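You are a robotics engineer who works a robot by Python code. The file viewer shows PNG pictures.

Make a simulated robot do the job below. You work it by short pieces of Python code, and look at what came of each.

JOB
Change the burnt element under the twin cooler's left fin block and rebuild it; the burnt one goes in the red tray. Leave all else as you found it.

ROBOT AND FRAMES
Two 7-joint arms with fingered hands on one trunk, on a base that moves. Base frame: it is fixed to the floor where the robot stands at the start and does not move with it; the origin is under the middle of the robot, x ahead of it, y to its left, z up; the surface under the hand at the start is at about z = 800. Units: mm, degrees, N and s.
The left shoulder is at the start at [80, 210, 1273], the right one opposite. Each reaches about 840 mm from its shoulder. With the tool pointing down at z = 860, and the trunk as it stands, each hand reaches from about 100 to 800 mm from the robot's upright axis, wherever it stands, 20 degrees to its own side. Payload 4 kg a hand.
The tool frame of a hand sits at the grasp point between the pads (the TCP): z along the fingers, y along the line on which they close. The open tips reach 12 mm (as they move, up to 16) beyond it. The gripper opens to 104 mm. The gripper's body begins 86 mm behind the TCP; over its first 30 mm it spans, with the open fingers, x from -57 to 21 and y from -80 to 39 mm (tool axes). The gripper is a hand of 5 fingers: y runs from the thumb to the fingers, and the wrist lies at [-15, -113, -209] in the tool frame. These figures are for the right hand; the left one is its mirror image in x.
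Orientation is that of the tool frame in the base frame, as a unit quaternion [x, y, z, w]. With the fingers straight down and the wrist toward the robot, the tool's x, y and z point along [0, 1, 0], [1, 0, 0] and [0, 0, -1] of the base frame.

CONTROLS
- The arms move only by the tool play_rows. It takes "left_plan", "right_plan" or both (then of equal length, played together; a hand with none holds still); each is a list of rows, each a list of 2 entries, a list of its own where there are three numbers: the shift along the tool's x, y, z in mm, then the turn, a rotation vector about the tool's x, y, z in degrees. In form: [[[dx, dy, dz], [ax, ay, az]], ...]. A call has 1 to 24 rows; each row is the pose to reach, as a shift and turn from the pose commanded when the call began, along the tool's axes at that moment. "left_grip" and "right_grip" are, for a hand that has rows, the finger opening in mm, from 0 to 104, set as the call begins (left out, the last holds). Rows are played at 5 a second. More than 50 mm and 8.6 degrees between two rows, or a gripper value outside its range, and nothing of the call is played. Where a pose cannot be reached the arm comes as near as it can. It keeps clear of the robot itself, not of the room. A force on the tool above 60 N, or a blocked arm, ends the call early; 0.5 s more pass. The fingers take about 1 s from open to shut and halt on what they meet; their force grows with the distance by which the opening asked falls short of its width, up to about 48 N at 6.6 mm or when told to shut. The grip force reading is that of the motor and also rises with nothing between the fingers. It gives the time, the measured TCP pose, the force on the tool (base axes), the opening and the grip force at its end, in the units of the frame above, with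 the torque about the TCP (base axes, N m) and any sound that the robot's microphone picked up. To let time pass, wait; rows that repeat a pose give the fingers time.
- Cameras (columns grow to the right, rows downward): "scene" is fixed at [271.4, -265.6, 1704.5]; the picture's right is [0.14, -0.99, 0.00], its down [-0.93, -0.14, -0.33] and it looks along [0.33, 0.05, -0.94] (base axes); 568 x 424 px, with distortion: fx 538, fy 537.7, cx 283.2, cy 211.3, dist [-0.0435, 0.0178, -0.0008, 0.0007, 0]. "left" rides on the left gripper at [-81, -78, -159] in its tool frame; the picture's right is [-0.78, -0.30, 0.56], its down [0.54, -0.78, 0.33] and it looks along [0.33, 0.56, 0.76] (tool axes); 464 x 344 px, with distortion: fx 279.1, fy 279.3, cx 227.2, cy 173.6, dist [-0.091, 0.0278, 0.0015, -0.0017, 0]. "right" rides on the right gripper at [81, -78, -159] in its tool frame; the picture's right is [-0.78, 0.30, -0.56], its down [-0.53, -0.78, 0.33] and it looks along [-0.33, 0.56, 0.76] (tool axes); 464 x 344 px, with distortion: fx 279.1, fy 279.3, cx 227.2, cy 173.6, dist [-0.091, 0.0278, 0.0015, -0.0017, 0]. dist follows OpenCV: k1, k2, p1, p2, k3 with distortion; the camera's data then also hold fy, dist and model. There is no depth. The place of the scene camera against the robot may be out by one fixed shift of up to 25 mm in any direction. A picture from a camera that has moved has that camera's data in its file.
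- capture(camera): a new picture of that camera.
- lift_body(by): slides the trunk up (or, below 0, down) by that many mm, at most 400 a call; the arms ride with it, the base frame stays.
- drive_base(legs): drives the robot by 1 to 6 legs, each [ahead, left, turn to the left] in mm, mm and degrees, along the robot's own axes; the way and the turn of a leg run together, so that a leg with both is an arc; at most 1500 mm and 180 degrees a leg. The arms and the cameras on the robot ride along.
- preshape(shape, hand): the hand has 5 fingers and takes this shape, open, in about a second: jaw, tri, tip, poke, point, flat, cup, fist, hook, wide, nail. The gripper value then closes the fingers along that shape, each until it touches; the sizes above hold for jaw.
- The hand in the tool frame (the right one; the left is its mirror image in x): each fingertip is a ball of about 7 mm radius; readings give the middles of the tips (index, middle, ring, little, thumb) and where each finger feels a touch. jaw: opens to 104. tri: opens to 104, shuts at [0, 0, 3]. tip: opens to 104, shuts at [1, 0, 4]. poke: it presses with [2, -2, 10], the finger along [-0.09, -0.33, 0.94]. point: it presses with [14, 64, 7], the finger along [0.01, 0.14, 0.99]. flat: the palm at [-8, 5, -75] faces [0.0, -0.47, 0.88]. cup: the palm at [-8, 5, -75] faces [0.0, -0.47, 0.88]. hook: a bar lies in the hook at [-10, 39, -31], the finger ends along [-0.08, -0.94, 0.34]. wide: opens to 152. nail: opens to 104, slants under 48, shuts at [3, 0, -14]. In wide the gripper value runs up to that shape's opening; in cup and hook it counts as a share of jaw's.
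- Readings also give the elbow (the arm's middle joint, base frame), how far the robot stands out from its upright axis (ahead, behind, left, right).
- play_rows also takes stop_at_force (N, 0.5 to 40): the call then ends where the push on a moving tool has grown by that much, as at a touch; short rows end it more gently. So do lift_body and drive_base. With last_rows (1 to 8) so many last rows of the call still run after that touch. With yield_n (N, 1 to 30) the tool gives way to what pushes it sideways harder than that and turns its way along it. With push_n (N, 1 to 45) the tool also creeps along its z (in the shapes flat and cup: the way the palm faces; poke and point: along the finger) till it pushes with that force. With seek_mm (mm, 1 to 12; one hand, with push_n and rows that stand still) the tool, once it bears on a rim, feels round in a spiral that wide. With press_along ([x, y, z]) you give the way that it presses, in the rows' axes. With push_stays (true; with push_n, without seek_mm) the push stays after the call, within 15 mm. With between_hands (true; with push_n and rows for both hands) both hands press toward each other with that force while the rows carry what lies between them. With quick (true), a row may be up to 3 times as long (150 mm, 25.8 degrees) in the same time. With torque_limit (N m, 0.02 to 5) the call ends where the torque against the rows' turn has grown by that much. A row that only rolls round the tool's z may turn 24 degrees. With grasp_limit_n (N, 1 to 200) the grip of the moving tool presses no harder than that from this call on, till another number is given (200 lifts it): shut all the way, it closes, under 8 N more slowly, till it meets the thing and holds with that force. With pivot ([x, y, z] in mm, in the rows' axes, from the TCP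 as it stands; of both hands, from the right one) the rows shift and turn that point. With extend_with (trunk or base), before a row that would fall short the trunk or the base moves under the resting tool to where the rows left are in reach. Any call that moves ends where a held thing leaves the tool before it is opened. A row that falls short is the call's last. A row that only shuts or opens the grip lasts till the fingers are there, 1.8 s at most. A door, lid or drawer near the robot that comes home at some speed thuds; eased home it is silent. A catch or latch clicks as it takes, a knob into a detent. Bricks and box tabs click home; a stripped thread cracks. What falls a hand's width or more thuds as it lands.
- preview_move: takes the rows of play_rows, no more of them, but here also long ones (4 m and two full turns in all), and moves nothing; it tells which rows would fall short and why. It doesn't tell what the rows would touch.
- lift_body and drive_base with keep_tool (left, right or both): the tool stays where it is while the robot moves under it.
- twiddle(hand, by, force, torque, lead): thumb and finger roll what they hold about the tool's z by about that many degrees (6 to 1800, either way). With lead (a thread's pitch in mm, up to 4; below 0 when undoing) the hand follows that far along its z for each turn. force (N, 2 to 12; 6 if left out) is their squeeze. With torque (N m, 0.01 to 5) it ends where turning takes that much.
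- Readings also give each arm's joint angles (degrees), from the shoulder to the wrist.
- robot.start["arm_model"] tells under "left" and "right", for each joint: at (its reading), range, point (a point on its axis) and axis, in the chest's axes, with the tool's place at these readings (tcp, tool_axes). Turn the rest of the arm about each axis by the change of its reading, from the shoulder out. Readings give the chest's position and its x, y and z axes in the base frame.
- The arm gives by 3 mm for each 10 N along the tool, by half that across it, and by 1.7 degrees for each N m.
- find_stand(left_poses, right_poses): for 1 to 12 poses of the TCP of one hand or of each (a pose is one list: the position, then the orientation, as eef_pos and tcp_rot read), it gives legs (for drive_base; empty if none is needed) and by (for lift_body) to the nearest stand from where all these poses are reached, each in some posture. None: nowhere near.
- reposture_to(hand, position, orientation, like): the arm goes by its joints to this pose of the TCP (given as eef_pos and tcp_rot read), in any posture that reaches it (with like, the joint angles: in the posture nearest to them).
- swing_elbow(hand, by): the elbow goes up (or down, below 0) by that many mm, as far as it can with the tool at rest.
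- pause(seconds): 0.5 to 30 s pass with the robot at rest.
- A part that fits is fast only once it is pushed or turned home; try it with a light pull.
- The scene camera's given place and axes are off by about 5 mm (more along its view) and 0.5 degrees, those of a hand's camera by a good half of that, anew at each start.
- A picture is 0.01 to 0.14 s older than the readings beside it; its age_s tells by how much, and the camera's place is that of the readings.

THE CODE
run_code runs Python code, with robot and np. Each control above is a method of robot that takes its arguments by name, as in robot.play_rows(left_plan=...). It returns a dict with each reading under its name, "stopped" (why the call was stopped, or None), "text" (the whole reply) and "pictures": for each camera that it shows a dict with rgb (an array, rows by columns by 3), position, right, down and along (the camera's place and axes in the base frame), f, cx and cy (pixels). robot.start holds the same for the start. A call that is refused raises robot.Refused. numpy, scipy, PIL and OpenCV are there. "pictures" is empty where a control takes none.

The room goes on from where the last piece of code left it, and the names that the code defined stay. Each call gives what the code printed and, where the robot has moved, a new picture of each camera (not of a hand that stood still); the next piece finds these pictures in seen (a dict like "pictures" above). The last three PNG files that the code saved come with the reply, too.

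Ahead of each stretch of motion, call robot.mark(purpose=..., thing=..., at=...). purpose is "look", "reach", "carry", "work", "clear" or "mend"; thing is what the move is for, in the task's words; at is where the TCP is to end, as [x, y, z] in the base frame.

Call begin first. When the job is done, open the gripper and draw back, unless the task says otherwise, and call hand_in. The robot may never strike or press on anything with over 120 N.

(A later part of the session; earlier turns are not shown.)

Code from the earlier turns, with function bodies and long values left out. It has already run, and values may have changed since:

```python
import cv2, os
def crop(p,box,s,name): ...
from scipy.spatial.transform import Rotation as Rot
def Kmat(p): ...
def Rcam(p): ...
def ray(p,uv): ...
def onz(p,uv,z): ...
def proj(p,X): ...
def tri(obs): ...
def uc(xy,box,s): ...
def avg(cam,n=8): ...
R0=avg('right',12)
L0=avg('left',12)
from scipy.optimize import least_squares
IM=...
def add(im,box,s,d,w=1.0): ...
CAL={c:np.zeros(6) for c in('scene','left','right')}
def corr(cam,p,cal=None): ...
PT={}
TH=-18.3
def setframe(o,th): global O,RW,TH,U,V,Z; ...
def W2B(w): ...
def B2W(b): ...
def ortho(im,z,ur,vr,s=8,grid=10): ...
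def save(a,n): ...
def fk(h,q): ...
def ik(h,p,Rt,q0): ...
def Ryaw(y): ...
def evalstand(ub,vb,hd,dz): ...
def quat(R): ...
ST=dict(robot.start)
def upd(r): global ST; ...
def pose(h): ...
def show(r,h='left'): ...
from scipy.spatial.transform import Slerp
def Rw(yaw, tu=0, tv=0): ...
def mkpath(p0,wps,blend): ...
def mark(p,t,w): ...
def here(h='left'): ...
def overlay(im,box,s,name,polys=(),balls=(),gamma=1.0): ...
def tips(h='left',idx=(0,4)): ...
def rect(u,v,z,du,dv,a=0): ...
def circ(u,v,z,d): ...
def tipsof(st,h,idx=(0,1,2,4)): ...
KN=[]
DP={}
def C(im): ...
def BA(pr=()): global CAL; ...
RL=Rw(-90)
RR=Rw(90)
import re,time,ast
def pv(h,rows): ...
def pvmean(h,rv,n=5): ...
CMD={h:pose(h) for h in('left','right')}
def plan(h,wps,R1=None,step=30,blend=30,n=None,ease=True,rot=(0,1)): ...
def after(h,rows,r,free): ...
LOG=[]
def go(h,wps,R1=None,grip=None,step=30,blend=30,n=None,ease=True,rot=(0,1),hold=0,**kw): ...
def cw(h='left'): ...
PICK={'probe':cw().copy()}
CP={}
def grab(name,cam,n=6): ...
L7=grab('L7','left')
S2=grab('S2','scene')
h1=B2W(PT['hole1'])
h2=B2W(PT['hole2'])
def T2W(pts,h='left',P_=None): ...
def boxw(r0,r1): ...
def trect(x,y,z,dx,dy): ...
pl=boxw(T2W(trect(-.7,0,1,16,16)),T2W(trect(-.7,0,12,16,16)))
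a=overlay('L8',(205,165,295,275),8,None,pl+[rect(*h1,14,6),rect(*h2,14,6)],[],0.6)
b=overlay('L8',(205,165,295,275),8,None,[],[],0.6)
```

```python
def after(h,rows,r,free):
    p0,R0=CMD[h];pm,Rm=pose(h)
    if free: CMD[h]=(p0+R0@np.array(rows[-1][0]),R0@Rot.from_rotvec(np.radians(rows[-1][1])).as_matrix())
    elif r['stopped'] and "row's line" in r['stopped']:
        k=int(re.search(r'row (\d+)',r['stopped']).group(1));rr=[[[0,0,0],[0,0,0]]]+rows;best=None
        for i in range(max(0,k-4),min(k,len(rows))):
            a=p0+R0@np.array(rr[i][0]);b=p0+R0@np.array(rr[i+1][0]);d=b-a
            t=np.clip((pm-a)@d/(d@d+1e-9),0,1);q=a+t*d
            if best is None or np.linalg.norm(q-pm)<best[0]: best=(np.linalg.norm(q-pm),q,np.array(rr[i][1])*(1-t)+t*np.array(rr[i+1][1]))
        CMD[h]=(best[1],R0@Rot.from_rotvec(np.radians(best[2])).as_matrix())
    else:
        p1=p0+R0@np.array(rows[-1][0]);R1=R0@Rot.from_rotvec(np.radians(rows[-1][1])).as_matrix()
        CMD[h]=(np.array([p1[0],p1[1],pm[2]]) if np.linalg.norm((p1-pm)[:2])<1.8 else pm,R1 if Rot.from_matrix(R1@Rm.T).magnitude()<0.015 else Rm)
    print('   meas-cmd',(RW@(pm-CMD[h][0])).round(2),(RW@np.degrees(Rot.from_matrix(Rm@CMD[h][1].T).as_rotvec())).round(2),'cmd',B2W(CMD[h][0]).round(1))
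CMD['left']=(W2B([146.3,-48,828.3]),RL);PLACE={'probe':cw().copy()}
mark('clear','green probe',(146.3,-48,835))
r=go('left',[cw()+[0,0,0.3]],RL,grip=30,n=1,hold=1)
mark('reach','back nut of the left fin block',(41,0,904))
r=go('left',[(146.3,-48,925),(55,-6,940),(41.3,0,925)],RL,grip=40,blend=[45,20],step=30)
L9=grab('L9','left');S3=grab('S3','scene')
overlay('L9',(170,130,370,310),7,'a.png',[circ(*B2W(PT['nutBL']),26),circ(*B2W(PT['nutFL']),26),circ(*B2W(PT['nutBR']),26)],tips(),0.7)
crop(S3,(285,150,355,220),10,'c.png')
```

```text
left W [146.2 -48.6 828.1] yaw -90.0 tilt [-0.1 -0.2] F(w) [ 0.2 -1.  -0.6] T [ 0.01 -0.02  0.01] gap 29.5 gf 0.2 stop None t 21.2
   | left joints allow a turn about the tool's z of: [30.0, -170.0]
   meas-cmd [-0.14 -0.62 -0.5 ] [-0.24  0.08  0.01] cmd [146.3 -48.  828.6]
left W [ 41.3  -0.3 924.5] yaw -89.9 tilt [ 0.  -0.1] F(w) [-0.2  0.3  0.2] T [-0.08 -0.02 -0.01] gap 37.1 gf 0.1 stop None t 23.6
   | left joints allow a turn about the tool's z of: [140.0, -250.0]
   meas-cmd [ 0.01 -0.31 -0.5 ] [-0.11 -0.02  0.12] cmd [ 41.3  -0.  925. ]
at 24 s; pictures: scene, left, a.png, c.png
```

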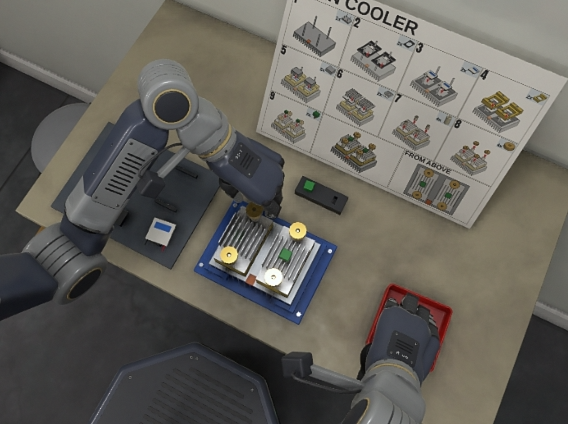

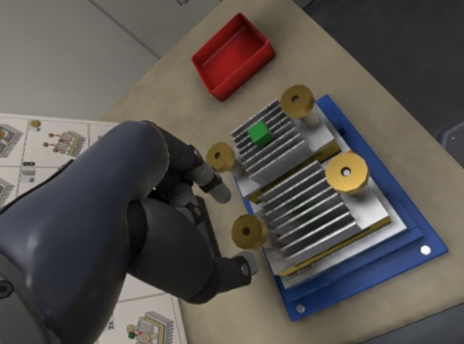

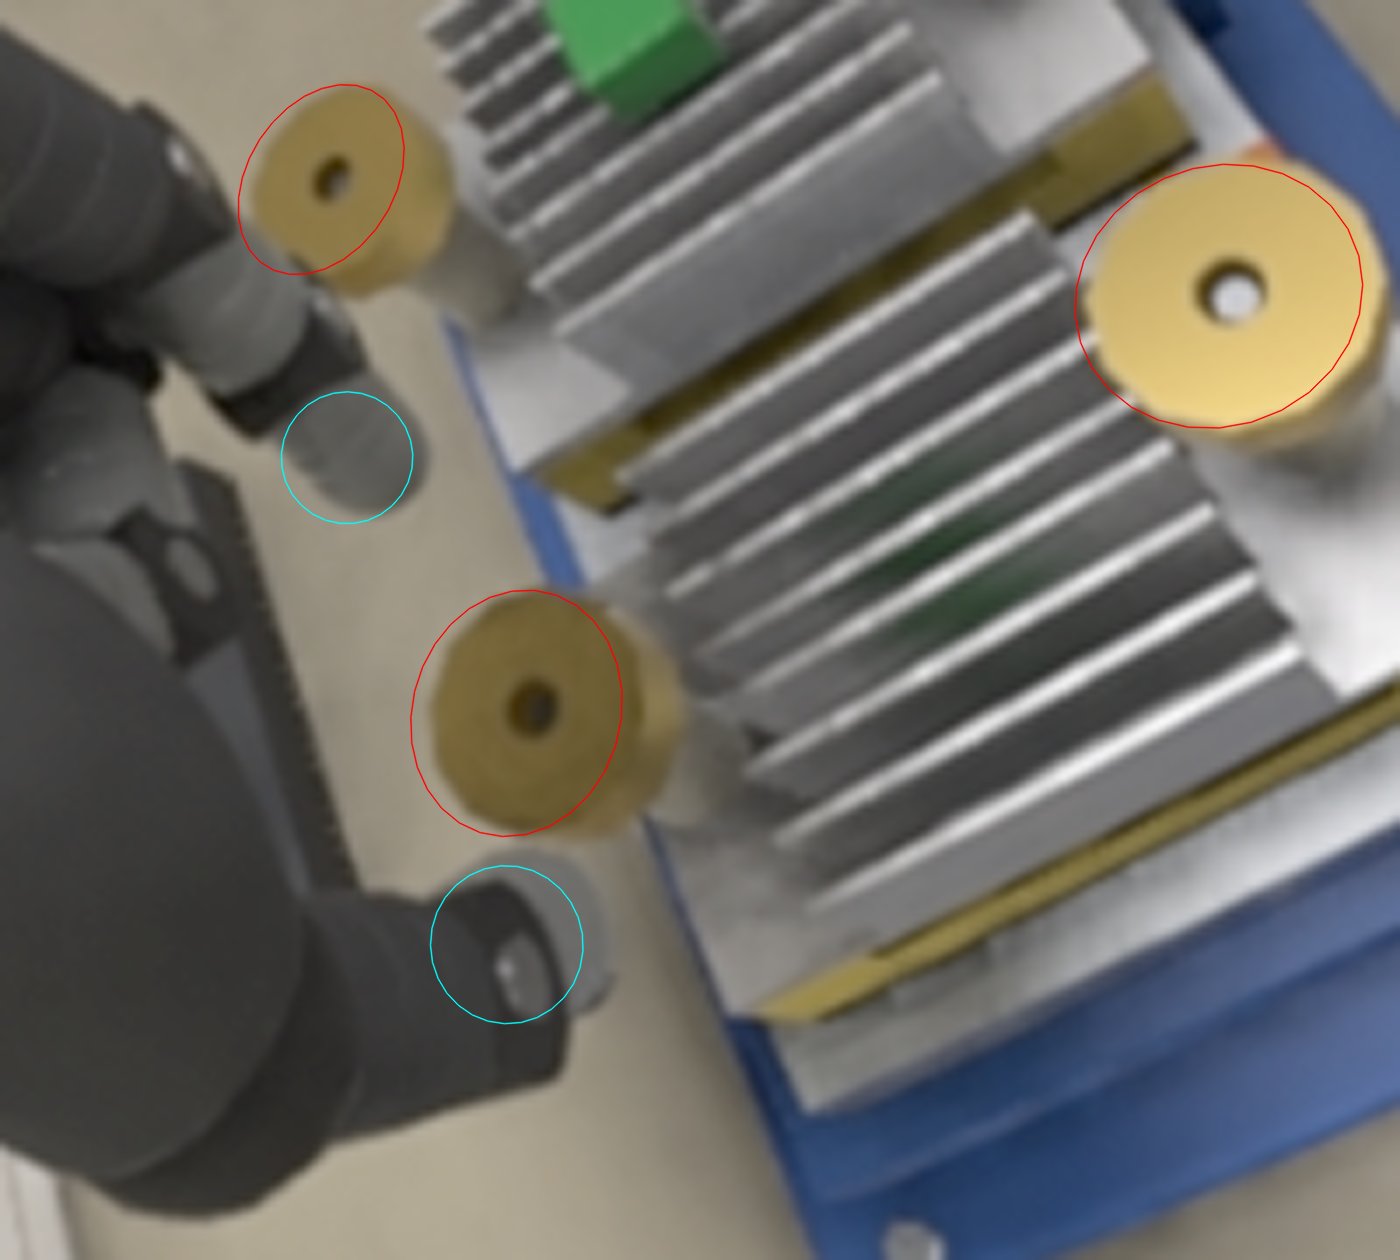

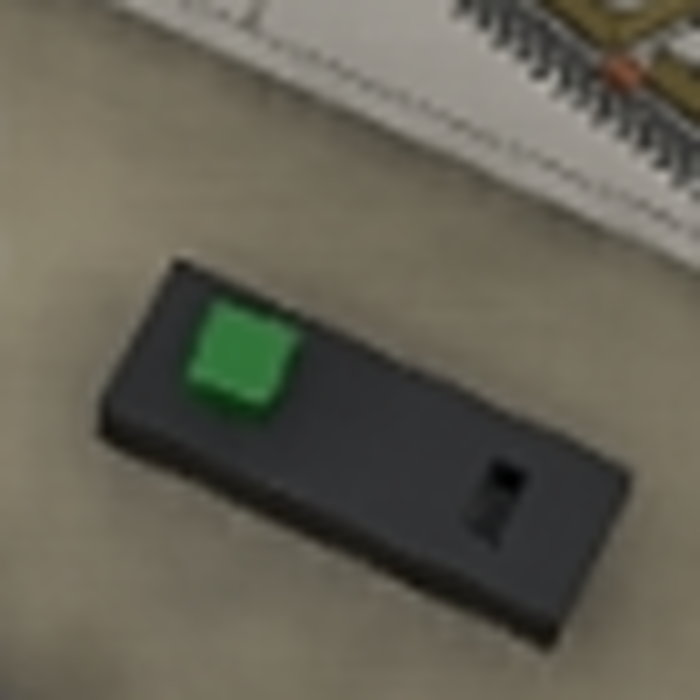

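```python
for k in IM:
    if k[0]=='L' and k!='L0':
        p,R=IM[k][2];q=IM[k][1]
        Rc=Rcam(q)@R
        if k=='L1': Rc0=Rc
        print(k,(R.T@(q['position']-p)).round(2),np.degrees(Rot.from_matrix(Rc@Rc0.T).as_rotvec()).round(2),q['age_s'])
print(Rc0.round(4))
print(ST['left_fingertips'])
```

```text
L1 [ -80.45  -79.13 -159.67] [0. 0. 0.] 0.043
L2 [ -79.17  -78.89 -160.77] [ 0.04 -0.06 -0.14] 0.032
L3 [ -78.22  -78.47 -158.81] [ 0.06 -0.16 -0.05] 0.031
L4 [ -79.66  -77.01 -160.91] [-0.04 -0.07 -0.18] 0.05
L5 [ -81.06  -79.27 -159.11] [-0.08  0.   -0.02] 0.035
L6 [ -80.58  -77.54 -160.31] [ 0.   -0.03 -0.15] 0.036
L7 [ -80.25  -77.01 -161.02] [ 0.15 -0.24 -0.23] 0.056
L8 [ -79.84  -77.36 -160.63] [ 0.21 -0.15 -0.13] 0.035
L9 [ -81.63  -78.51 -160.18] [-0.02 -0.16 -0.1 ] 0.04
[[-0.7763 -0.2943  0.5575]
 [ 0.5341 -0.7768  0.3337]
 [ 0.3349  0.5568  0.7602]]
[[-0.2, 26.9, 3.6], [8.3, -3.2, -47.8], [25.3, -7.3, -55.2], [35.0, -8.1, -61.5], [0.5, -27.4, 3.1]]
at 24 s; pictures: none, as the robot has not moved
```

```python
MNT={}
IM['L0']=('left',L0,(np.array(robot.start['left_eef_pos']),Rot.from_quat(robot.start['left_tcp_rot']).as_matrix()))
IM['R0']=('right',R0,(np.array(robot.start['right_eef_pos']),Rot.from_quat(robot.start['right_tcp_rot']).as_matrix()))
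for h,c in(('left','L'),('right','R')):
    ks=[k for k in IM if k[0]==c]
    t=np.mean([IM[k][2][1].T@(IM[k][1]['position']-IM[k][2][0]) for k in ks],0)
    Rm=Rot.from_matrix([Rcam(IM[k][1])@IM[k][2][1] for k in ks]).mean().as_matrix()
    MNT[h]=(t,Rm);print(h,t)
MNT['right']=(np.array([80.6,-78.1,-159.6]),MNT['right'][1])
RAW={};FP={}
def fuse(name,wc=2.0):
    h,p,(pt,Rt)=IM[name];p=RAW.setdefault(name,p);t,Rm=MNT[h]
    Rc=Rm.T@Rcam(p);Rc=Rc.T;pc=p['position']-Rc@t
    ps=[pt,pc];Rs=[Rt,Rc];w=[1,1]
    if name in CP: ps.append(CP[name][0]);Rs.append(CP[name][1]);w.append(wc)
    Rf=Rot.from_matrix(Rs).mean(weights=[1,1]+([0.5] if len(w)>2 else [])).as_matrix();pf=np.average(ps,0,w)
    q=dict(p);q['position']=pf+Rf@t;q['right'],q['down'],q['along']=Rm@Rf.T
    IM[name]=(h,q,(pt,Rt));FP[name]=(pf,Rf)
    return [B2W(x).round(1) for x in ps]
CP['L8']=(W2B([146.3,-48,828.3]),RL);CP['L6']=(W2B([0.6,-0.2,925]),RL)
CP['L4']=(W2B([0.6,-0.2,899.3]),RL);CP['L5']=(W2B([0.6,-0.2,902.3]),RL)
for k in list(IM):
    if k[0] in'LR': print(k,fuse(k))
def grab(name,cam,n=5):
    p=avg(cam,n); IM[name]=(cam,p,None if cam=='scene' else pose(cam))
    if cam!='scene': CP[name]=CMD[cam];RAW.pop(name,None);fuse(name)
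    return p
def tips(h='left',idx=(0,4),im=None):
    im=im or [k for k in IM if k[0]==h[0].upper()][-1]
    p,R=FP[im];return [(p+R@np.array(ST[h+'_fingertips'][i]),7.0) for i in idx]
add('L3',(170,140),7,dict(nutFL=(744,374)));add('L4',(170,140),7,dict(nutFL=(762,355)));add('L5',(170,140),7,dict(nutFL=(777,366)))
add('L6',(170,140),7,dict(nutFL=(873,434),greenR=(365,112)))
add('L9',(170,130),7,dict(nutFL=(1231,291),nutBL=(533,708),nutBR=(333,178)))
add('L7',(290,10),4,dict(nutBL=(574,635),nutBR=(117,141)))
add('L8',(205,165),8,dict(hole2=(124,78),hBL=(218,792),hFL=(521,638)))
KN[:]=[k for k in KN if k[0]!='L2']
KN[:3]=[('L0',FP['L0'][0]+FP['L0'][1]@np.array(robot.start['left_fingertips'][i]),KN[i][2],1.5) for i in range(3)]
KN[3:6]=[('R0',FP['R0'][0]+FP['R0'][1]@np.array(robot.start['right_fingertips'][i]),KN[3+i][2],1.5) for i in range(3)]
for im,tp,q,bx in(('L2',[0,24.2,3.9],(377,398),(170,140)),('L9',[-0.2,27.0,3.7],(366,452),(170,130))):
    KN.append((im,FP[im][0]+FP[im][1]@np.array(tp),np.array(uc(q,bx,7)),0.9))
BA(['nutFL','nutBL','nutFR','nutBR','greenL','hole1','matFR','eFL','eBR','scrFL']);print({k:v.round(2) for k,v in DP.items()})
```

```text
left [ -80.06691134  -78.14403142 -160.16851595]
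right [  81.28258476  -77.26109988 -158.68908222]
R0 [array([-138.5, -143.1, 1024.7]), array([-137.2, -142.8, 1023.6])]
L0 [array([  -4.5,  227.1, 1054.1]), array([  -4.4,  227.4, 1054.4])]
L1 [array([176.8,  59.2, 984.8]), array([175.9,  59. , 984.4])]
R1 [array([ -67.8, -251.3,  955.8]), array([ -67.4, -249.8,  955.1])]
L2 [array([ -3.2,   0.8, 943.8]), array([ -2.2,   1.6, 944.5])]
L3 [array([ -1.9,  -0.4, 901. ]), array([ -0.2,   0. , 899.5])]
L4 [array([  0.5,   1.1, 898.6]), array([  0.9,  -0.2, 899.4]), array([  0.6,  -0.2, 899.3])]
L5 [array([  1. ,   0. , 902.5]), array([  0. ,   0.7, 901.6]), array([  0.6,  -0.2, 902.3])]
L6 [array([  0.9,  -0.3, 925.2]), array([  0.5,  -1.1, 925.5]), array([  0.6,  -0.2, 925. ])]
L7 [array([145.7, -47.9, 846.7]), array([145.4, -48.5, 847.2]), array([146.5, -48. , 848. ])]
L8 [array([146.3, -48.7, 828.3]), array([146.7, -48.9, 828.5]), array([146.3, -48. , 828.3])]
L9 [array([ 41.3,  -0.3, 924.5]), array([ 39.5,   0. , 924.4]), array([ 41.3,  -0. , 925. ])]
scene [ -2.57 -13.18  14.5   -0.1   -0.03   0.22]
left [ 1.89 -0.38  2.43  0.28 -0.02 -0.08]
right [-0.05  0.24  1.67  0.26 -0.16 -0.1 ]
nutFL [-41.   -0.4 903.5] [0.4 0.5 0.8]
nutBL [ 41.1   0.1 903.5] [0.4 0.4 0.8]
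nutFR [-40.6 -76.3 903.5] [0.4 0.5 0.8]
nutBR [ 41.4 -75.8 903.6] [0.4 0.5 0.8]
greenL [ -0.5  -0.4 898.2] [0.5 0.5 0.8]
hole1 [146.5 -47.8 816.1] [0.5 0.6 1.1]
matFR [-89.7  96.2 804. ] [0.4 0.4 1.3]
eFL [-66.5 157.6 819.9] [0.5 0.5 1.2]
eBR [-20.7 123.9 819.9] [0.5 0.5 1.2]
scrFL [-60.3  53.3 807.6] [0.4 0.5 1.1]
rms 0.29593386462356847 [('S0', 'hole1', array([-0.5,  0.8])), ('S0', 'hole2', array([-0.5,  0.9]))]
{'L0': array([ 0.12,  0.18, -0.03,  0.02, -0.03, -0.07]), 'L1': array([-0.22, -0.2 ,  0.29, -0.06,  0.05, -0.01]), 'L2': array([ 0.1 , -0.04, -0.16,  0.02, -0.  ,  0.05]), 'R0': array([0.03, 0.24, 0.03, 0.03, 0.03, 0.03]), 'R1': array([ 0.09, -0.19, -0.01, -0.01, -0.05, -0.04]), 'L3': array([ 0.29, -0.03, -0.05, -0.  , -0.03,  0.  ]), 'L4': array([-0.11,  0.3 ,  0.  ,  0.03,  0.01, -0.01]), 'L5': array([-0.2 ,  0.27,  0.02,  0.02,  0.02, -0.01]), 'L6': array([-0.02,  0.22,  0.15,  0.03, -0.01, -0.01]), 'L7': array([ 0.29, -0.4 , -0.04, -0.03, -0.03, -0.  ]), 'L8': array([-0.14, -0.25,  0.11, -0.02,  0.02,  0.02]), 'L9': array([-0.02, -0.22, -0.25, -0.02,  0.01,  0.01])}
at 24 s; pictures: none, as the robot has not moved
```

```python
r=go('left',[(41.1,0,903)],RL,grip=36,step=8)
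LA=grab('LA','left')
mark('work','back nut: unscrew',(41.1,0,905))
r=upd(robot.twiddle(hand='left',by=-360,lead=-1.0));show(r);print(r['text'][-600:])
CMD['left']=(CMD['left'][0]+Z*1.0,CMD['left'][1])
LB=grab('LB','left')
a=overlay('LA',(190,130,330,290),5,None,[circ(*B2W(PT['nutBL']),26)],[],0.6)
b=overlay('LB',(190,130,330,290),5,None,[circ(*B2W(PT['nutBL']),26)],tips(),0.6)
save(np.hstack([a,b]),'a.png')
```

```text
left W [ 41.4   0.3 902.3] yaw -90.0 tilt [-0.1 -0. ] F(w) [-0.2 -0.3  1. ] T [0.02 0.02 0.  ] gap 35.6 gf 0.1 stop None t 24.6
   | left joints allow a turn about the tool's z of: [140.0, -250.0]
   meas-cmd [ 0.33  0.26 -0.7 ] [-0.02  0.11  0.01] cmd [ 41.1   0.  903. ]
left W [ 40.2   1.5 904.4] yaw 90.0 tilt [0.2 0.4] F(w) [-0.1 -0.1  1.1] T [-0.04  0.01 -0.03] gap 31.8 gf 0.0 stop None t 51.7
   | fingers rolled: -360.0
   | strokes: 3
que: [0.01, 0.02, 0.02]
right_finger_gap: 103.7
right_grasp_force: 0.1
right_shape: jaw
right_fingertips: [[5.7, 58.2, 3.0], [-11.0, 58.9, 3.4], [-27.7, 58.4, 0.0], [-43.1, 56.8, -18.8], [0.2, -59.1, 1.8]]
right_joint angles: [3.9, 6.4, 17.9, 140.6, 12.1, -111.5, -14.2]
right_elbow: [156.6, -252.3, 903.3]
trunk travel left (down, up): [-578.0, 262.0]
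robot x, y, heading: [131.9, -27.7, -18.1]
stands out: [480.0, 270.0, 290.0, 317.0]
chest position: [132.2, -30.9, 1203.7]
chest axes: [[0.9495, -0.3137, -0.0018], [0.3137, 0.9495, 0.0012], [0.0013, -0.0017, 1.0]]
fingers rolled: -360.0
strokes: 3
at 52 s; pictures: scene, left, a.png
```

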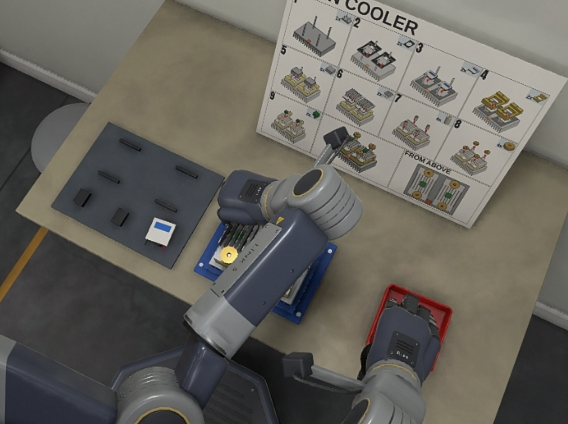

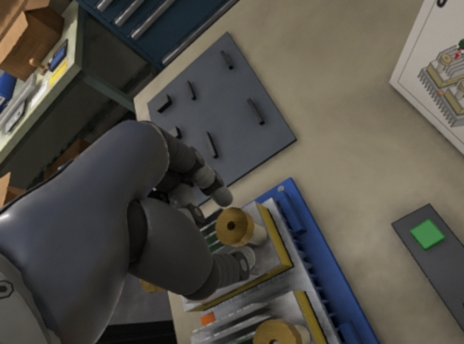

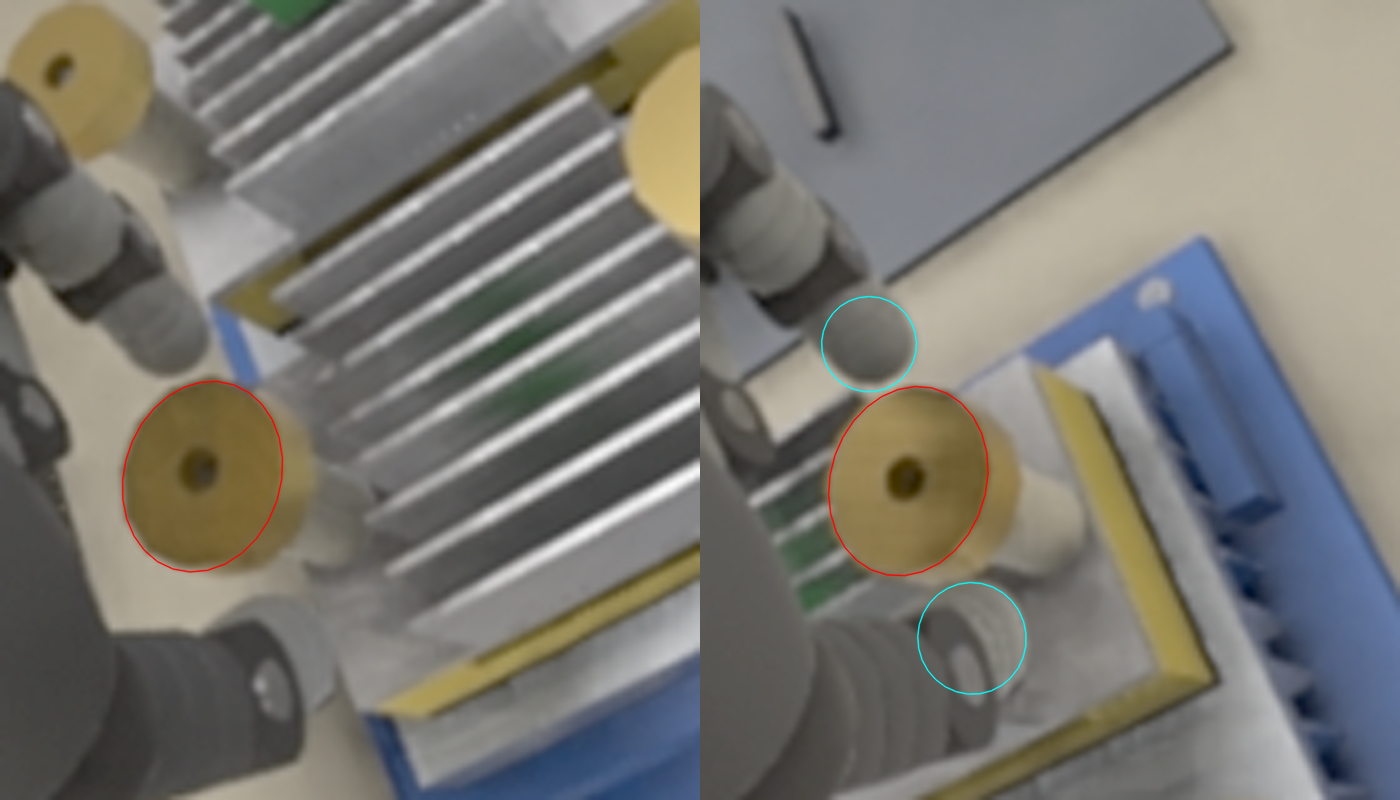

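```python
print(r['text'])
CMD['left']=(W2B([41.1,0,904]),Rw(90));CP['LB']=CMD['left'];fuse('LB')
S4=grab('S4','scene')
overlay('LB',(130,20,464,344),4,'a.png',[],[],0.7)
```

```text
time_s: 51.7
left_eef_pos: [559.8, -173.6, 904.4]
left_tcp_rot: [0.162, 0.987, 0.003, 0.002]
left_wrist_force: [-0.1, -0.1, 1.1]
left_mean force: [0.42, -0.32, 0.03]
left_ft_torque: [-0.04, 0.02, -0.03]
left_finger_gap: 31.8
left_grasp_force: 0.0
left_shape: tip
left_fingertips: [[0.2, 23.2, 4.0], [8.0, -4.1, -47.3], [24.5, -7.1, -56.3], [35.0, -8.1, -61.5], [-0.4, -23.5, 2.7]]
left_joint angles: [-73.2, 67.5, 72.7, 63.3, -99.0, -101.6, 98.8]
left_elbow: [244.7, -130.5, 1082.1]
right_eef_pos: [376.9, -379.6, 955.1]
right_tcp_rot: [0.811, 0.585, 0.001, -0.001]
right_wrist_force: [0.0, -0.2, -1.0]
right_mean force: [0.1, -0.01, -0.18]
right_ft_torque: [0.01, 0.02, 0.02]
right_finger_gap: 103.7
right_grasp_force: 0.1
right_shape: jaw
right_fingertips: [[5.7, 58.2, 3.0], [-11.0, 58.9, 3.4], [-27.7, 58.4, 0.0], [-43.1, 56.8, -18.8], [0.2, -59.1, 1.8]]
right_joint angles: [3.9, 6.4, 17.9, 140.6, 12.1, -111.5, -14.2]
right_elbow: [156.6, -252.3, 903.3]
trunk travel left (down, up): [-578.0, 262.0]
robot x, y, heading: [131.9, -27.7, -18.1]
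stands out: [480.0, 270.0, 290.0, 317.0]
chest position: [132.2, -30.9, 1203.7]
chest axes: [[0.9495, -0.3137, -0.0018], [0.3137, 0.9495, 0.0012], [0.0013, -0.0017, 1.0]]
fingers rolled: -360.0
strokes: 3
at 52 s; pictures: a.png
```

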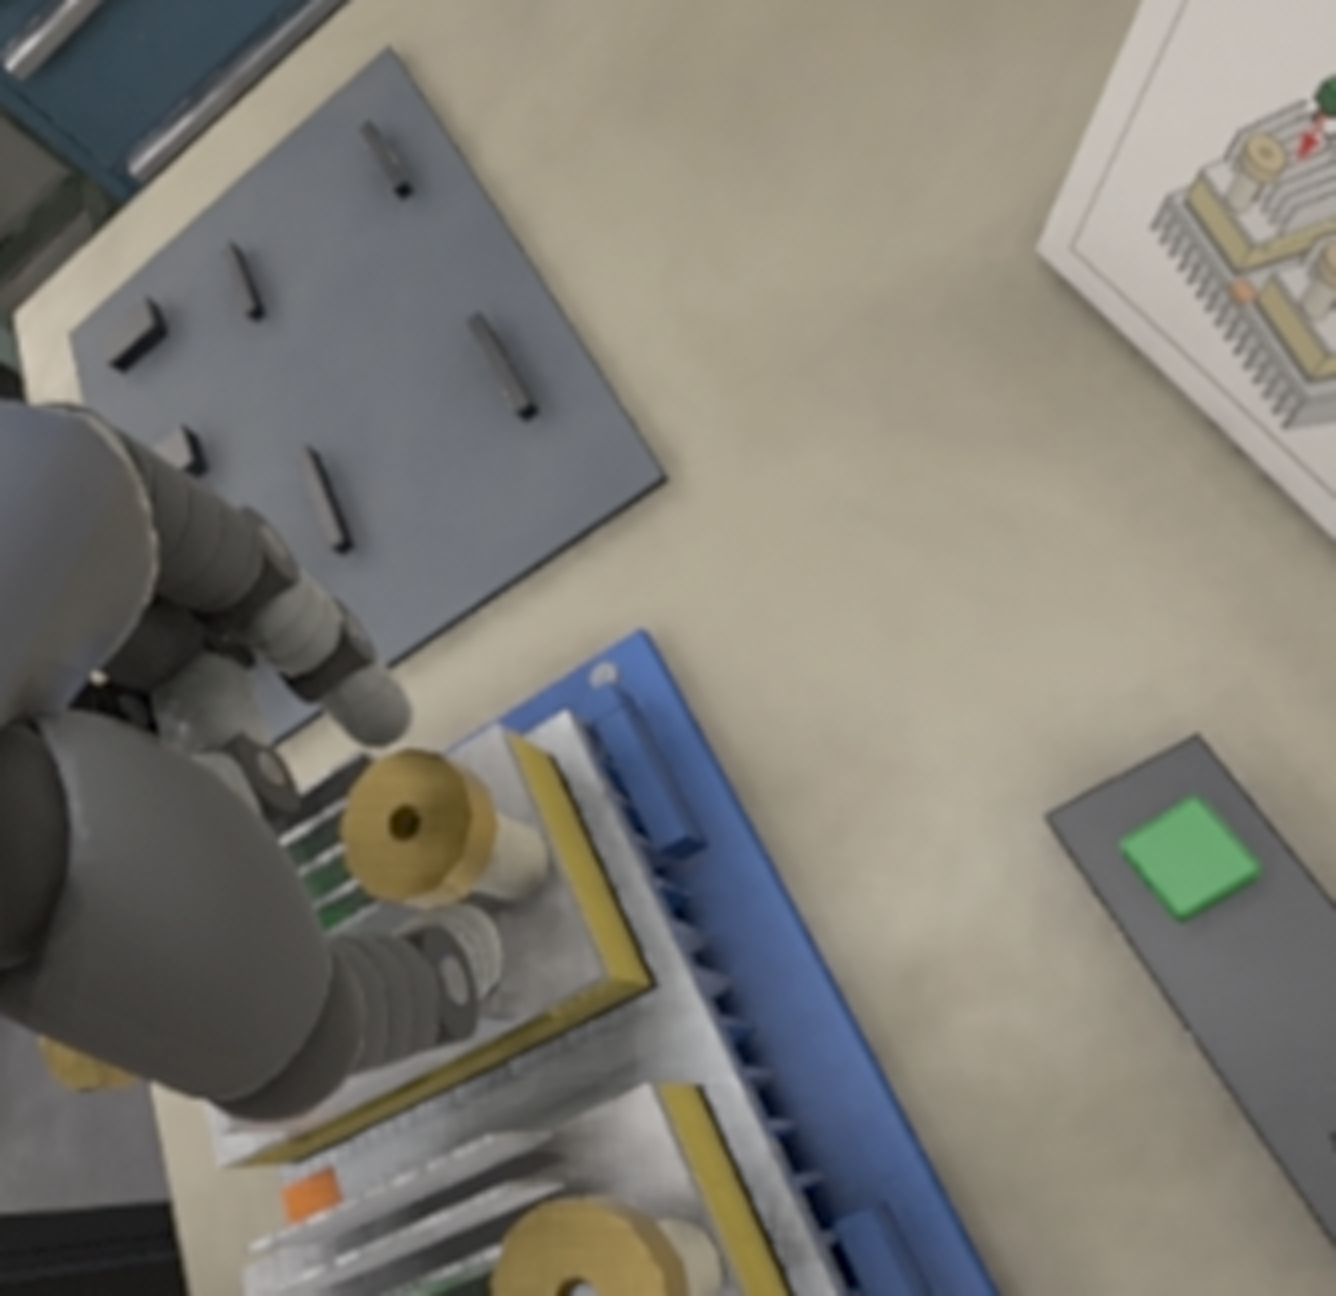

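```python
add('LB',(130,20),4,dict(matBL=(389,47),matBR=(667,478),matFL=(69,335),scrBL=(602,674),brdBL=(1038,249),hBL=(1198,734),hFL=(1046,817),orange=(312,1196)))
add('LA',(190,130),5,dict(nutBL=(198,470),nutBR=(59,71)))
KN.append(('LB',FP['LB'][0]+FP['LB'][1]@np.array([0,23.2,3.8]),np.array(uc((373,707),(130,20),4)),0.9))
BA(['nutFL','nutBL','nutFR','nutBR','greenL','hole1','matFR','eFL','eBR','scrFL','orange']);print({k:v.round(2) for k,v in DP.items() if k in('LA','LB')})
nb=B2W(PT['nutBL'])
uv=np.array(uc((405,821),(130,20),4))
for dz in (0,1,2,3): print(dz,(proj(C('LB'),W2B(nb+[0,0,dz]))[0]-uv).round(2))
print('probe',B2W(onz(C('LB'),uc((1190,857),(130,20),4),827.6)))
a=overlay('LA',(200,195,270,255),10,None,[],[],0.5)
b=overlay('LB',(200,195,270,255),10,None,[circ(*nb,26),circ(nb[0],nb[1],nb[2]-10,26),circ(nb[0],nb[1],862,14)],[],0.6)
save(np.hstack([a,b]),'a.png')
```

```text
scene [ -3.78 -14.24  14.44  -0.03  -0.09   0.31]
left [2.1  0.07 2.39 0.25 0.01 0.  ]
right [-0.22 -0.26  1.7   0.31 -0.18 -0.02]
nutFL [-41.   -0.1 903.3] [0.3 0.3 0.6]
nutBL [ 41.1   0.3 903.4] [0.3 0.3 0.6]
nutFR [-40.5 -76.1 903.4] [0.4 0.4 0.6]
nutBR [ 41.6 -75.6 903.4] [0.3 0.3 0.6]
greenL [ -0.4  -0.2 898. ] [0.4 0.4 0.7]
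hole1 [146.6 -47.7 815.7] [0.4 0.4 0.8]
matFR [-89.8  96.3 803.1] [0.4 0.4 1. ]
eFL [-66.7 157.6 819.4] [0.4 0.4 1. ]
eBR [-20.7 124.  819.4] [0.4 0.4 1. ]
scrFL [-60.2  53.4 807. ] [0.4 0.4 0.8]
orange [-47.8 -37.  835. ] [0.4 0.4 0.9]
rms 0.3350849311449622 [('LB', 'orange', array([0.2, 0.8])), ('S0', 'hole1', array([-0.5,  0.8])), ('S0', 'hole2', array([-0.4,  1. ]))]
{'LA': array([ 0.08,  0.21, -0.13,  0.02, -0.01, -0.  ]), 'LB': array([-0.08,  0.02, -0.29, -0.02, -0.01,  0.  ])}
0 [-0.27 -0.18]
1 [-1.08 -0.47]
2 [-1.89 -0.75]
3 [-2.7  -1.04]
probe [145.96267939 -48.21144571 827.6       ]
at 52 s; pictures: a.png
```

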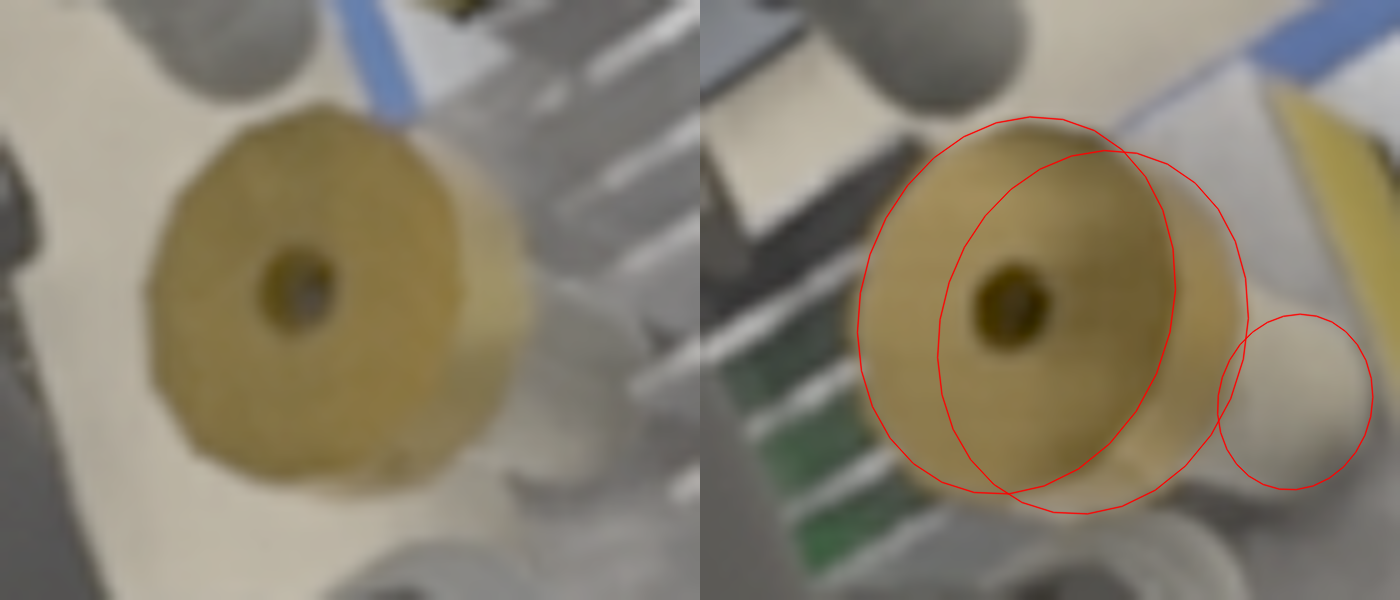

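```python
def roll(h,deg,dz=0,grip=None,pre=0,hold=0,per=22,other=None,quiet=False,**kw):
    # deg >0 : counter-clockwise seen from above (undo); dz >0 : up
    n=int(np.ceil(abs(deg)/per)) if deg else 1
    rows=[[[0,0,0],[0,0,0]]]*pre+[[[0,0,-dz*(i+1)/n],[0,0,-deg*(i+1)/n]] for i in range(n)]
    rows+=[rows[-1]]*hold
    a={h+'_plan':rows}
    if grip is not None: a[h+'_grip']=grip
    if other: a.update(other(len(rows)))
    r=upd(robot.play_rows(**a,**kw));show(r,h);LOG.append(r['text'])
    after(h,rows,r,r['stopped'] is None and not any(k in kw for k in('push_n','yield_n')));return r
r=roll('left',0,grip=0,grasp_limit_n=10);print(ST['left_fingertips'])
LC=grab('LC','left')
r=roll('left',15,per=7.5,hold=1);print(ST['left_fingertips'],ST['left_joint angles'])
LD=grab('LD','left')
a=overlay('LC',(200,190,270,260),10,None,[],[],0.6)
b=overlay('LD',(200,190,270,260),10,None,[],[],0.6)
save(np.hstack([a,b]),'a.png')
```

```text
left W [ 40.1   1.6 904.4] yaw 90.0 tilt [0.2 0.4] F(w) [ 0.2 -0.   0.4] T [0.01 0.04 0.01] gap 19.8 gf 9.8 stop None t 53.0
   | left_touch: [[0.3, 12.5, 4.7], -, -, -, [0.0, -13.0, 3.4]]
   | left joints allow a turn about the tool's z of: [180.0, -70.0]
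   meas-cmd [-0.97  1.61  0.4 ] [ 0.38 -0.17  0.01] cmd [ 41.1   0.  904. ]
[[-0.2, 16.0, 3.6], [8.0, -3.6, -51.8], [24.9, -7.3, -60.1], [36.0, -7.6, -66.0], [0.8, -18.7, 3.0]]
left W [ 40.4   1.3 904.2] yaw 104.9 tilt [0.2 0.4] F(w) [-1.   1.5  0.9] T [ 0.01 -0.01 -0.03] gap 20.3 gf 10.1 stop None t 54.2
   | left_touch: [[-0.2, 12.2, 3.7], -, -, -, [0.3, -12.1, 3.1]]
   | left joints allow a turn about the tool's z of: [270.0, -60.0]
   meas-cmd [-0.65  1.3   0.2 ] [ 0.43 -0.23 -0.13] cmd [ 41.1   0.  904. ]
[[-0.2, 16.0, 3.6], [9.2, -1.9, -59.3], [24.5, -5.1, -65.1], [36.5, -4.9, -71.3], [0.9, -17.6, 2.8]] [-67.3, 70.2, 73.4, 55.4, -98.3, -108.6, 113.7]
at 54 s; pictures: scene, left, a.png
```

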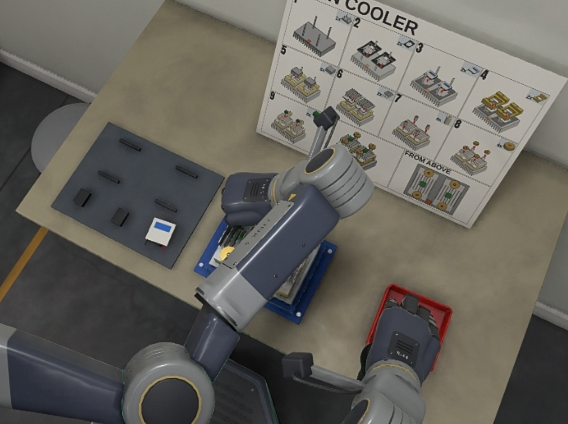

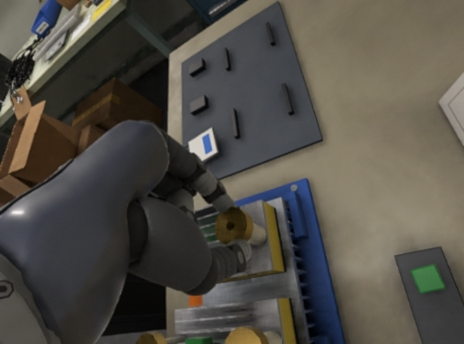

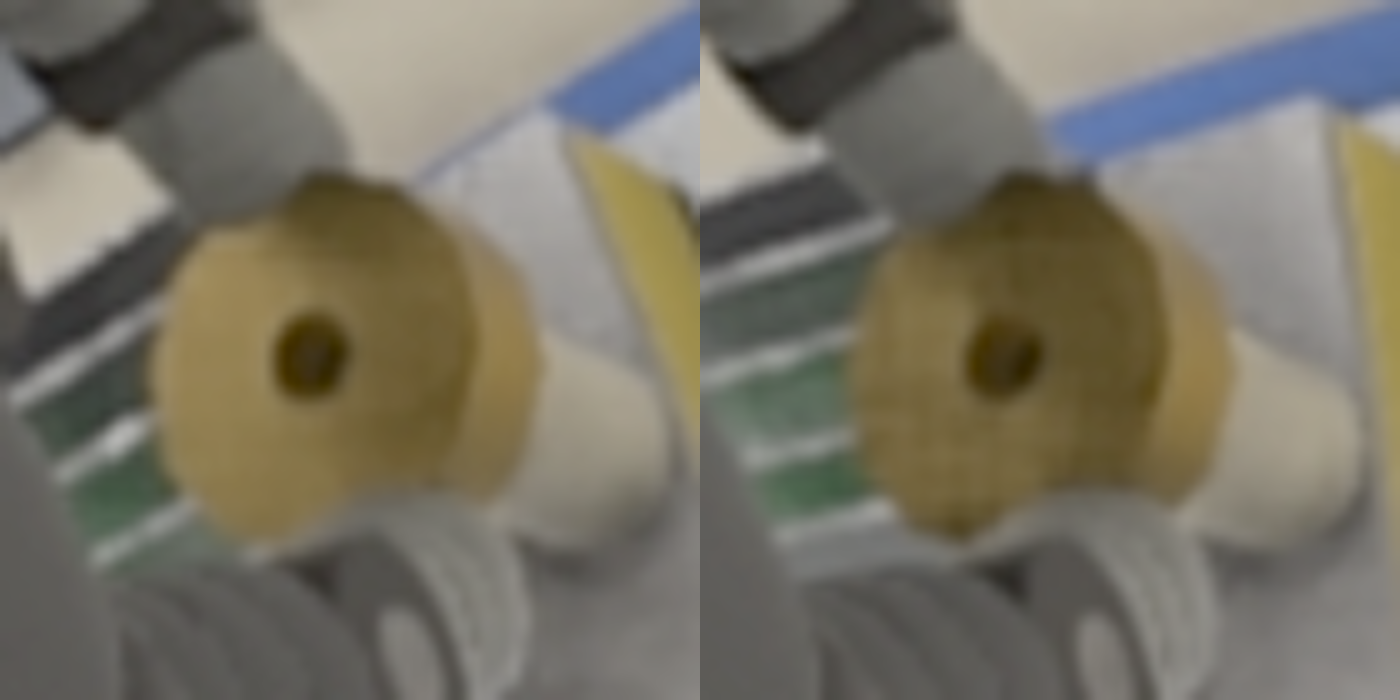

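```python
def yaw_of(h='left'):
    y=CMD[h][1][:,1];return np.degrees(np.arctan2(y[1],y[0]))-TH
rowsL=[[[0,0,0],[0,0,255*(i+1)/16]] for i in range(16)]
print(robot.preview_move(left_plan=rowsL)['text'])
rowsR=plan('right',[(-10,-320,960)],RR,n=17)
print(robot.preview_move(right_plan=rowsR)['text'])
```

```text
every row is in reach
left fingertips at the last pose, as now bent (base frame): [[544.0, -177.0, 900.0], [563.0, -181.0, 963.0], [569.0, -197.0, 969.0], [571.0, -209.0, 975.0], [577.0, -171.0, 901.0]]
every row is in reach
right fingertips at the last pose, as now bent (base frame): [[422.0, -404.0, 957.0], [439.0, -409.0, 956.0], [455.0, -414.0, 960.0], [468.0, -421.0, 979.0], [390.0, -517.0, 958.0]]
at 54 s; pictures: scene
```

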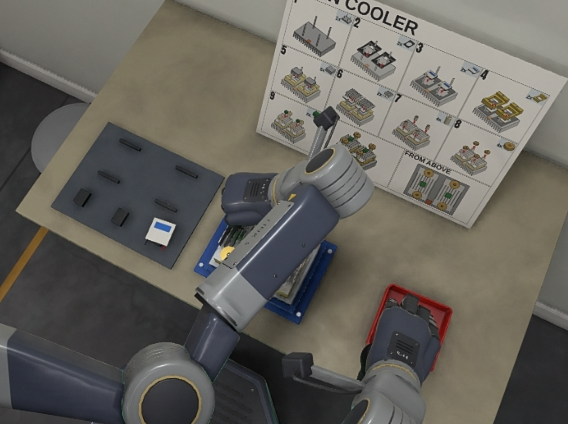

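```python
robot.mark(purpose='work',thing='back nut: unscrew',at=[float(x) for x in W2B([41.1,0,905])])
rowsL=[[[0,0,0],[0,0,0]]]+rowsL
r=upd(robot.play_rows(left_plan=rowsL,right_plan=rowsR,left_grip=38));show(r);show(r,'right')
after('left',rowsL,r,r['stopped'] is None);after('right',rowsR,r,r['stopped'] is None)
print(ST['left_joint angles'],B2W(ST['left_elbow']),ST['right_joint angles'],B2W(ST['right_elbow']))
LE=grab('LE','left')
overlay('LE',(170,130,370,310),6,'a.png',[circ(*B2W(PT['nutBL']),26),circ(*B2W(PT['nutFL']),26),circ(*B2W(PT['nutBR']),26)],tips(),0.7)
```

```text
left W [ 40.5   1.6 904.8] yaw -150.1 tilt [0.1 0.1] F(w) [-0.7  0.2 -0.1] T [-0.02 -0.03  0.  ] gap 38.7 gf 0.0 stop None t 58.7
   | left joints allow a turn about the tool's z of: [20.0, -100.0]
   | right joints allow a turn about the tool's z of: [130.0, -120.0]
right W [  -9.1 -319.2  959.9] yaw 90.1 tilt [-0.1 -0. ] F(w) [-0.5 -0.1  0.3] T [-0.    0.01 -0.01] gap 103.7 gf 0.0 stop None t 58.7
   | left joints allow a turn about the tool's z of: [20.0, -100.0]
   | right joints allow a turn about the tool's z of: [130.0, -120.0]
   meas-cmd [-0.56  1.64  0.8 ] [ 0.07 -0.15 -0.07] cmd [ 41.1   0.  904. ]
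   meas-cmd [ 0.93  0.83 -0.1 ] [-0.02  0.11  0.12] cmd [ -10. -320.  960.]
[-47.5, 81.4, 94.7, 55.4, -71.8, -115.5, -157.1] [-144.79137926  -18.37292851 1159.9       ] [67.9, 54.2, -53.0, 88.1, 88.2, -113.7, -74.4] [-254.48633193 -432.60322359 1020.3       ]
at 59 s; pictures: scene, right, left, a.png
```

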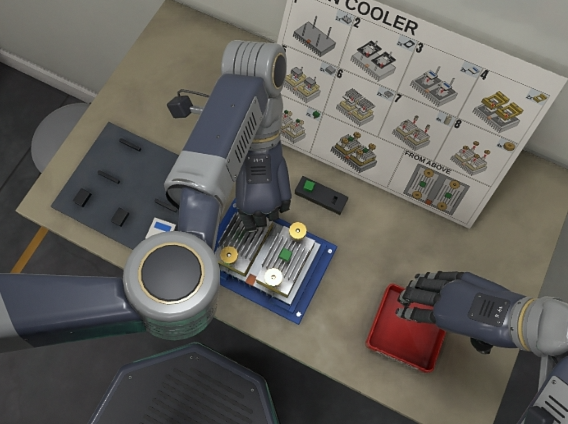

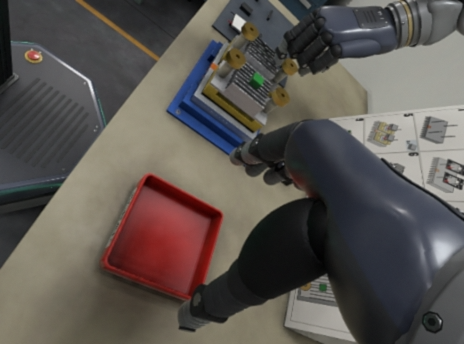

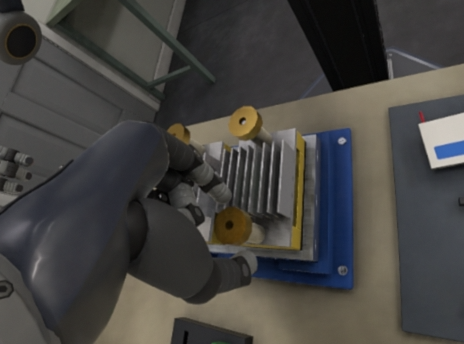

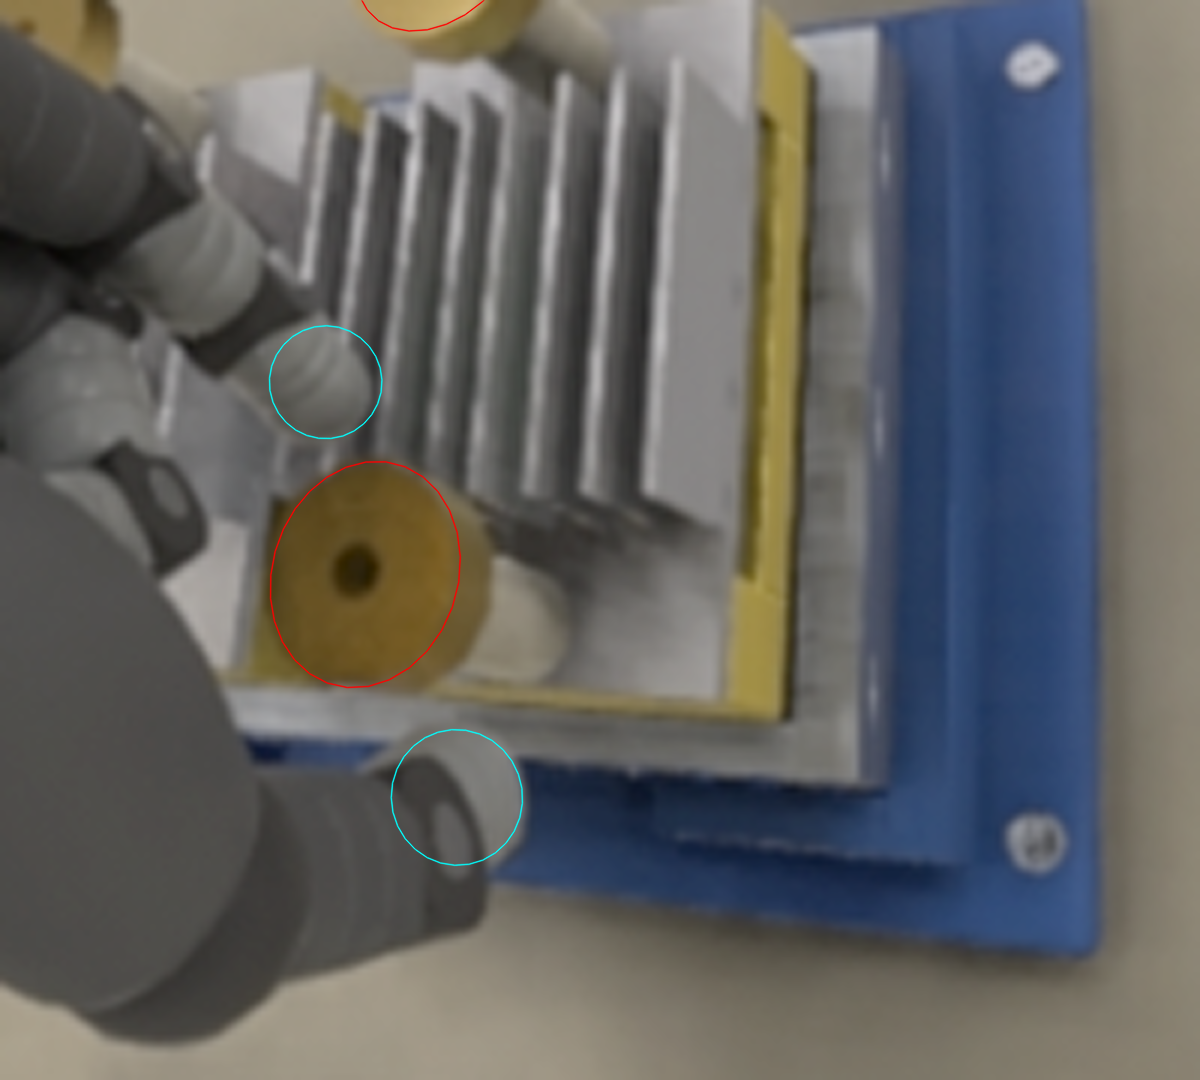

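```python
def blob(im,X,dark,rad_mm):
    p=C(im);uv=proj(p,X)[0];d=np.linalg.norm(X-p['position']);rp=rad_mm*p['f']/d
    g=cv2.cvtColor(p['rgb'],cv2.COLOR_RGB2GRAY).astype(float);rgb=p['rgb'].astype(float)
    if not(rp+2<uv[0]<g.shape[1]-rp-2 and rp+2<uv[1]<g.shape[0]-rp-2): return None
    yy,xx=np.mgrid[:g.shape[0],:g.shape[1]]
    f=(rgb[...,0]-rgb[...,2]) if dark else (rgb[...,2]-rgb[...,0])   # hole: less yellow ; screw: less blue
    c=uv.copy()
    for it in range(4):
        dd=np.hypot(xx-c[0],yy-c[1]);ring=(dd>rp*1.6)&(dd<rp*2.0);m=dd<rp*1.6
        bg=np.median(f[ring]);w=np.clip((bg-f)/max(bg,1)/0.45-0.25,0,1)*m
        if w.sum()<1: return None
        c=np.array([(w*xx).sum(),(w*yy).sum()])/w.sum()
    return c
def locate(im,obs,pr=True):
    h=IM[im][0]
    def f(x):
        q=corr(h,IM[im][1],{h:CAL[h]+x})
        return np.concatenate([(proj(q,X)[0]-uv)/0.3 for X,uv in obs]+[x/np.array([.8,.8,.6,.08,.08,.08])])
    s=least_squares(f,np.zeros(6),loss='soft_l1',f_scale=2);DP[im]=s.x
    d=Rcam(IM[im][1]).T@s.x[:3];w=B2W(FP[im][0]+d)
    if pr: print(im,'located TCP',w.round(2),'shift',(RW@d).round(2),'res',(s.fun[:-6]*.3).round(1))
    return w
def auto(im,names):
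    ob=[]
    for n in names:
        c=blob(im,PT[n],n.startswith('nut'),3.0 if n.startswith('nut') else 3.3)
        if c is not None and np.linalg.norm(c-proj(C(im),PT[n])[0])<4: ob.append((PT[n],c))
    print(len(ob),'features');return locate(im,ob)
def rise(im,n):
    c=blob(im,PT[n]+Z*1.5,True,3.0);o,d=ray(C(im),c);q=PT[n]
    t=np.linalg.lstsq(np.array([d,-Z]).T,q-o,rcond=None)[0];print('rise',n,round(t[1],2),'miss',round(np.linalg.norm(o+d*t[0]-q-Z*t[1]),2));return t[1]
auto('LE',['nutFL','scrFL','scrBL']);rise('LE','nutBL')
auto('LA',['nutFL','nutBR','nutFR','scrFL','scrBL']);rise('LA','nutBL')
auto('LD',['scrBL']);rise('LD','nutBL')
```

```text
3 features
LE located TCP [ 40.54   1.71 905.12] shift [-0.36  0.66  0.64] res [-0.1 -0.1  0.2 -0.1 -0.   0.1]
rise nutBL 1.23 miss 0.77
5 features
LA located TCP [ 40.95   0.74 903.15] shift [-0.36  0.73  0.8 ] res [ 0.   0.2 -0.1  0.1  0.  -0.2  0.2 -0.1 -0.1 -0. ]
rise nutBL -0.24 miss 0.27
1 features
LD located TCP [ 41.07   0.85 904.31] shift [-0.05  0.4   0.22] res [-0.  -0.1]
rise nutBL -0.19 miss 0.03
at 59 s; pictures: none, as the robot has not moved
```

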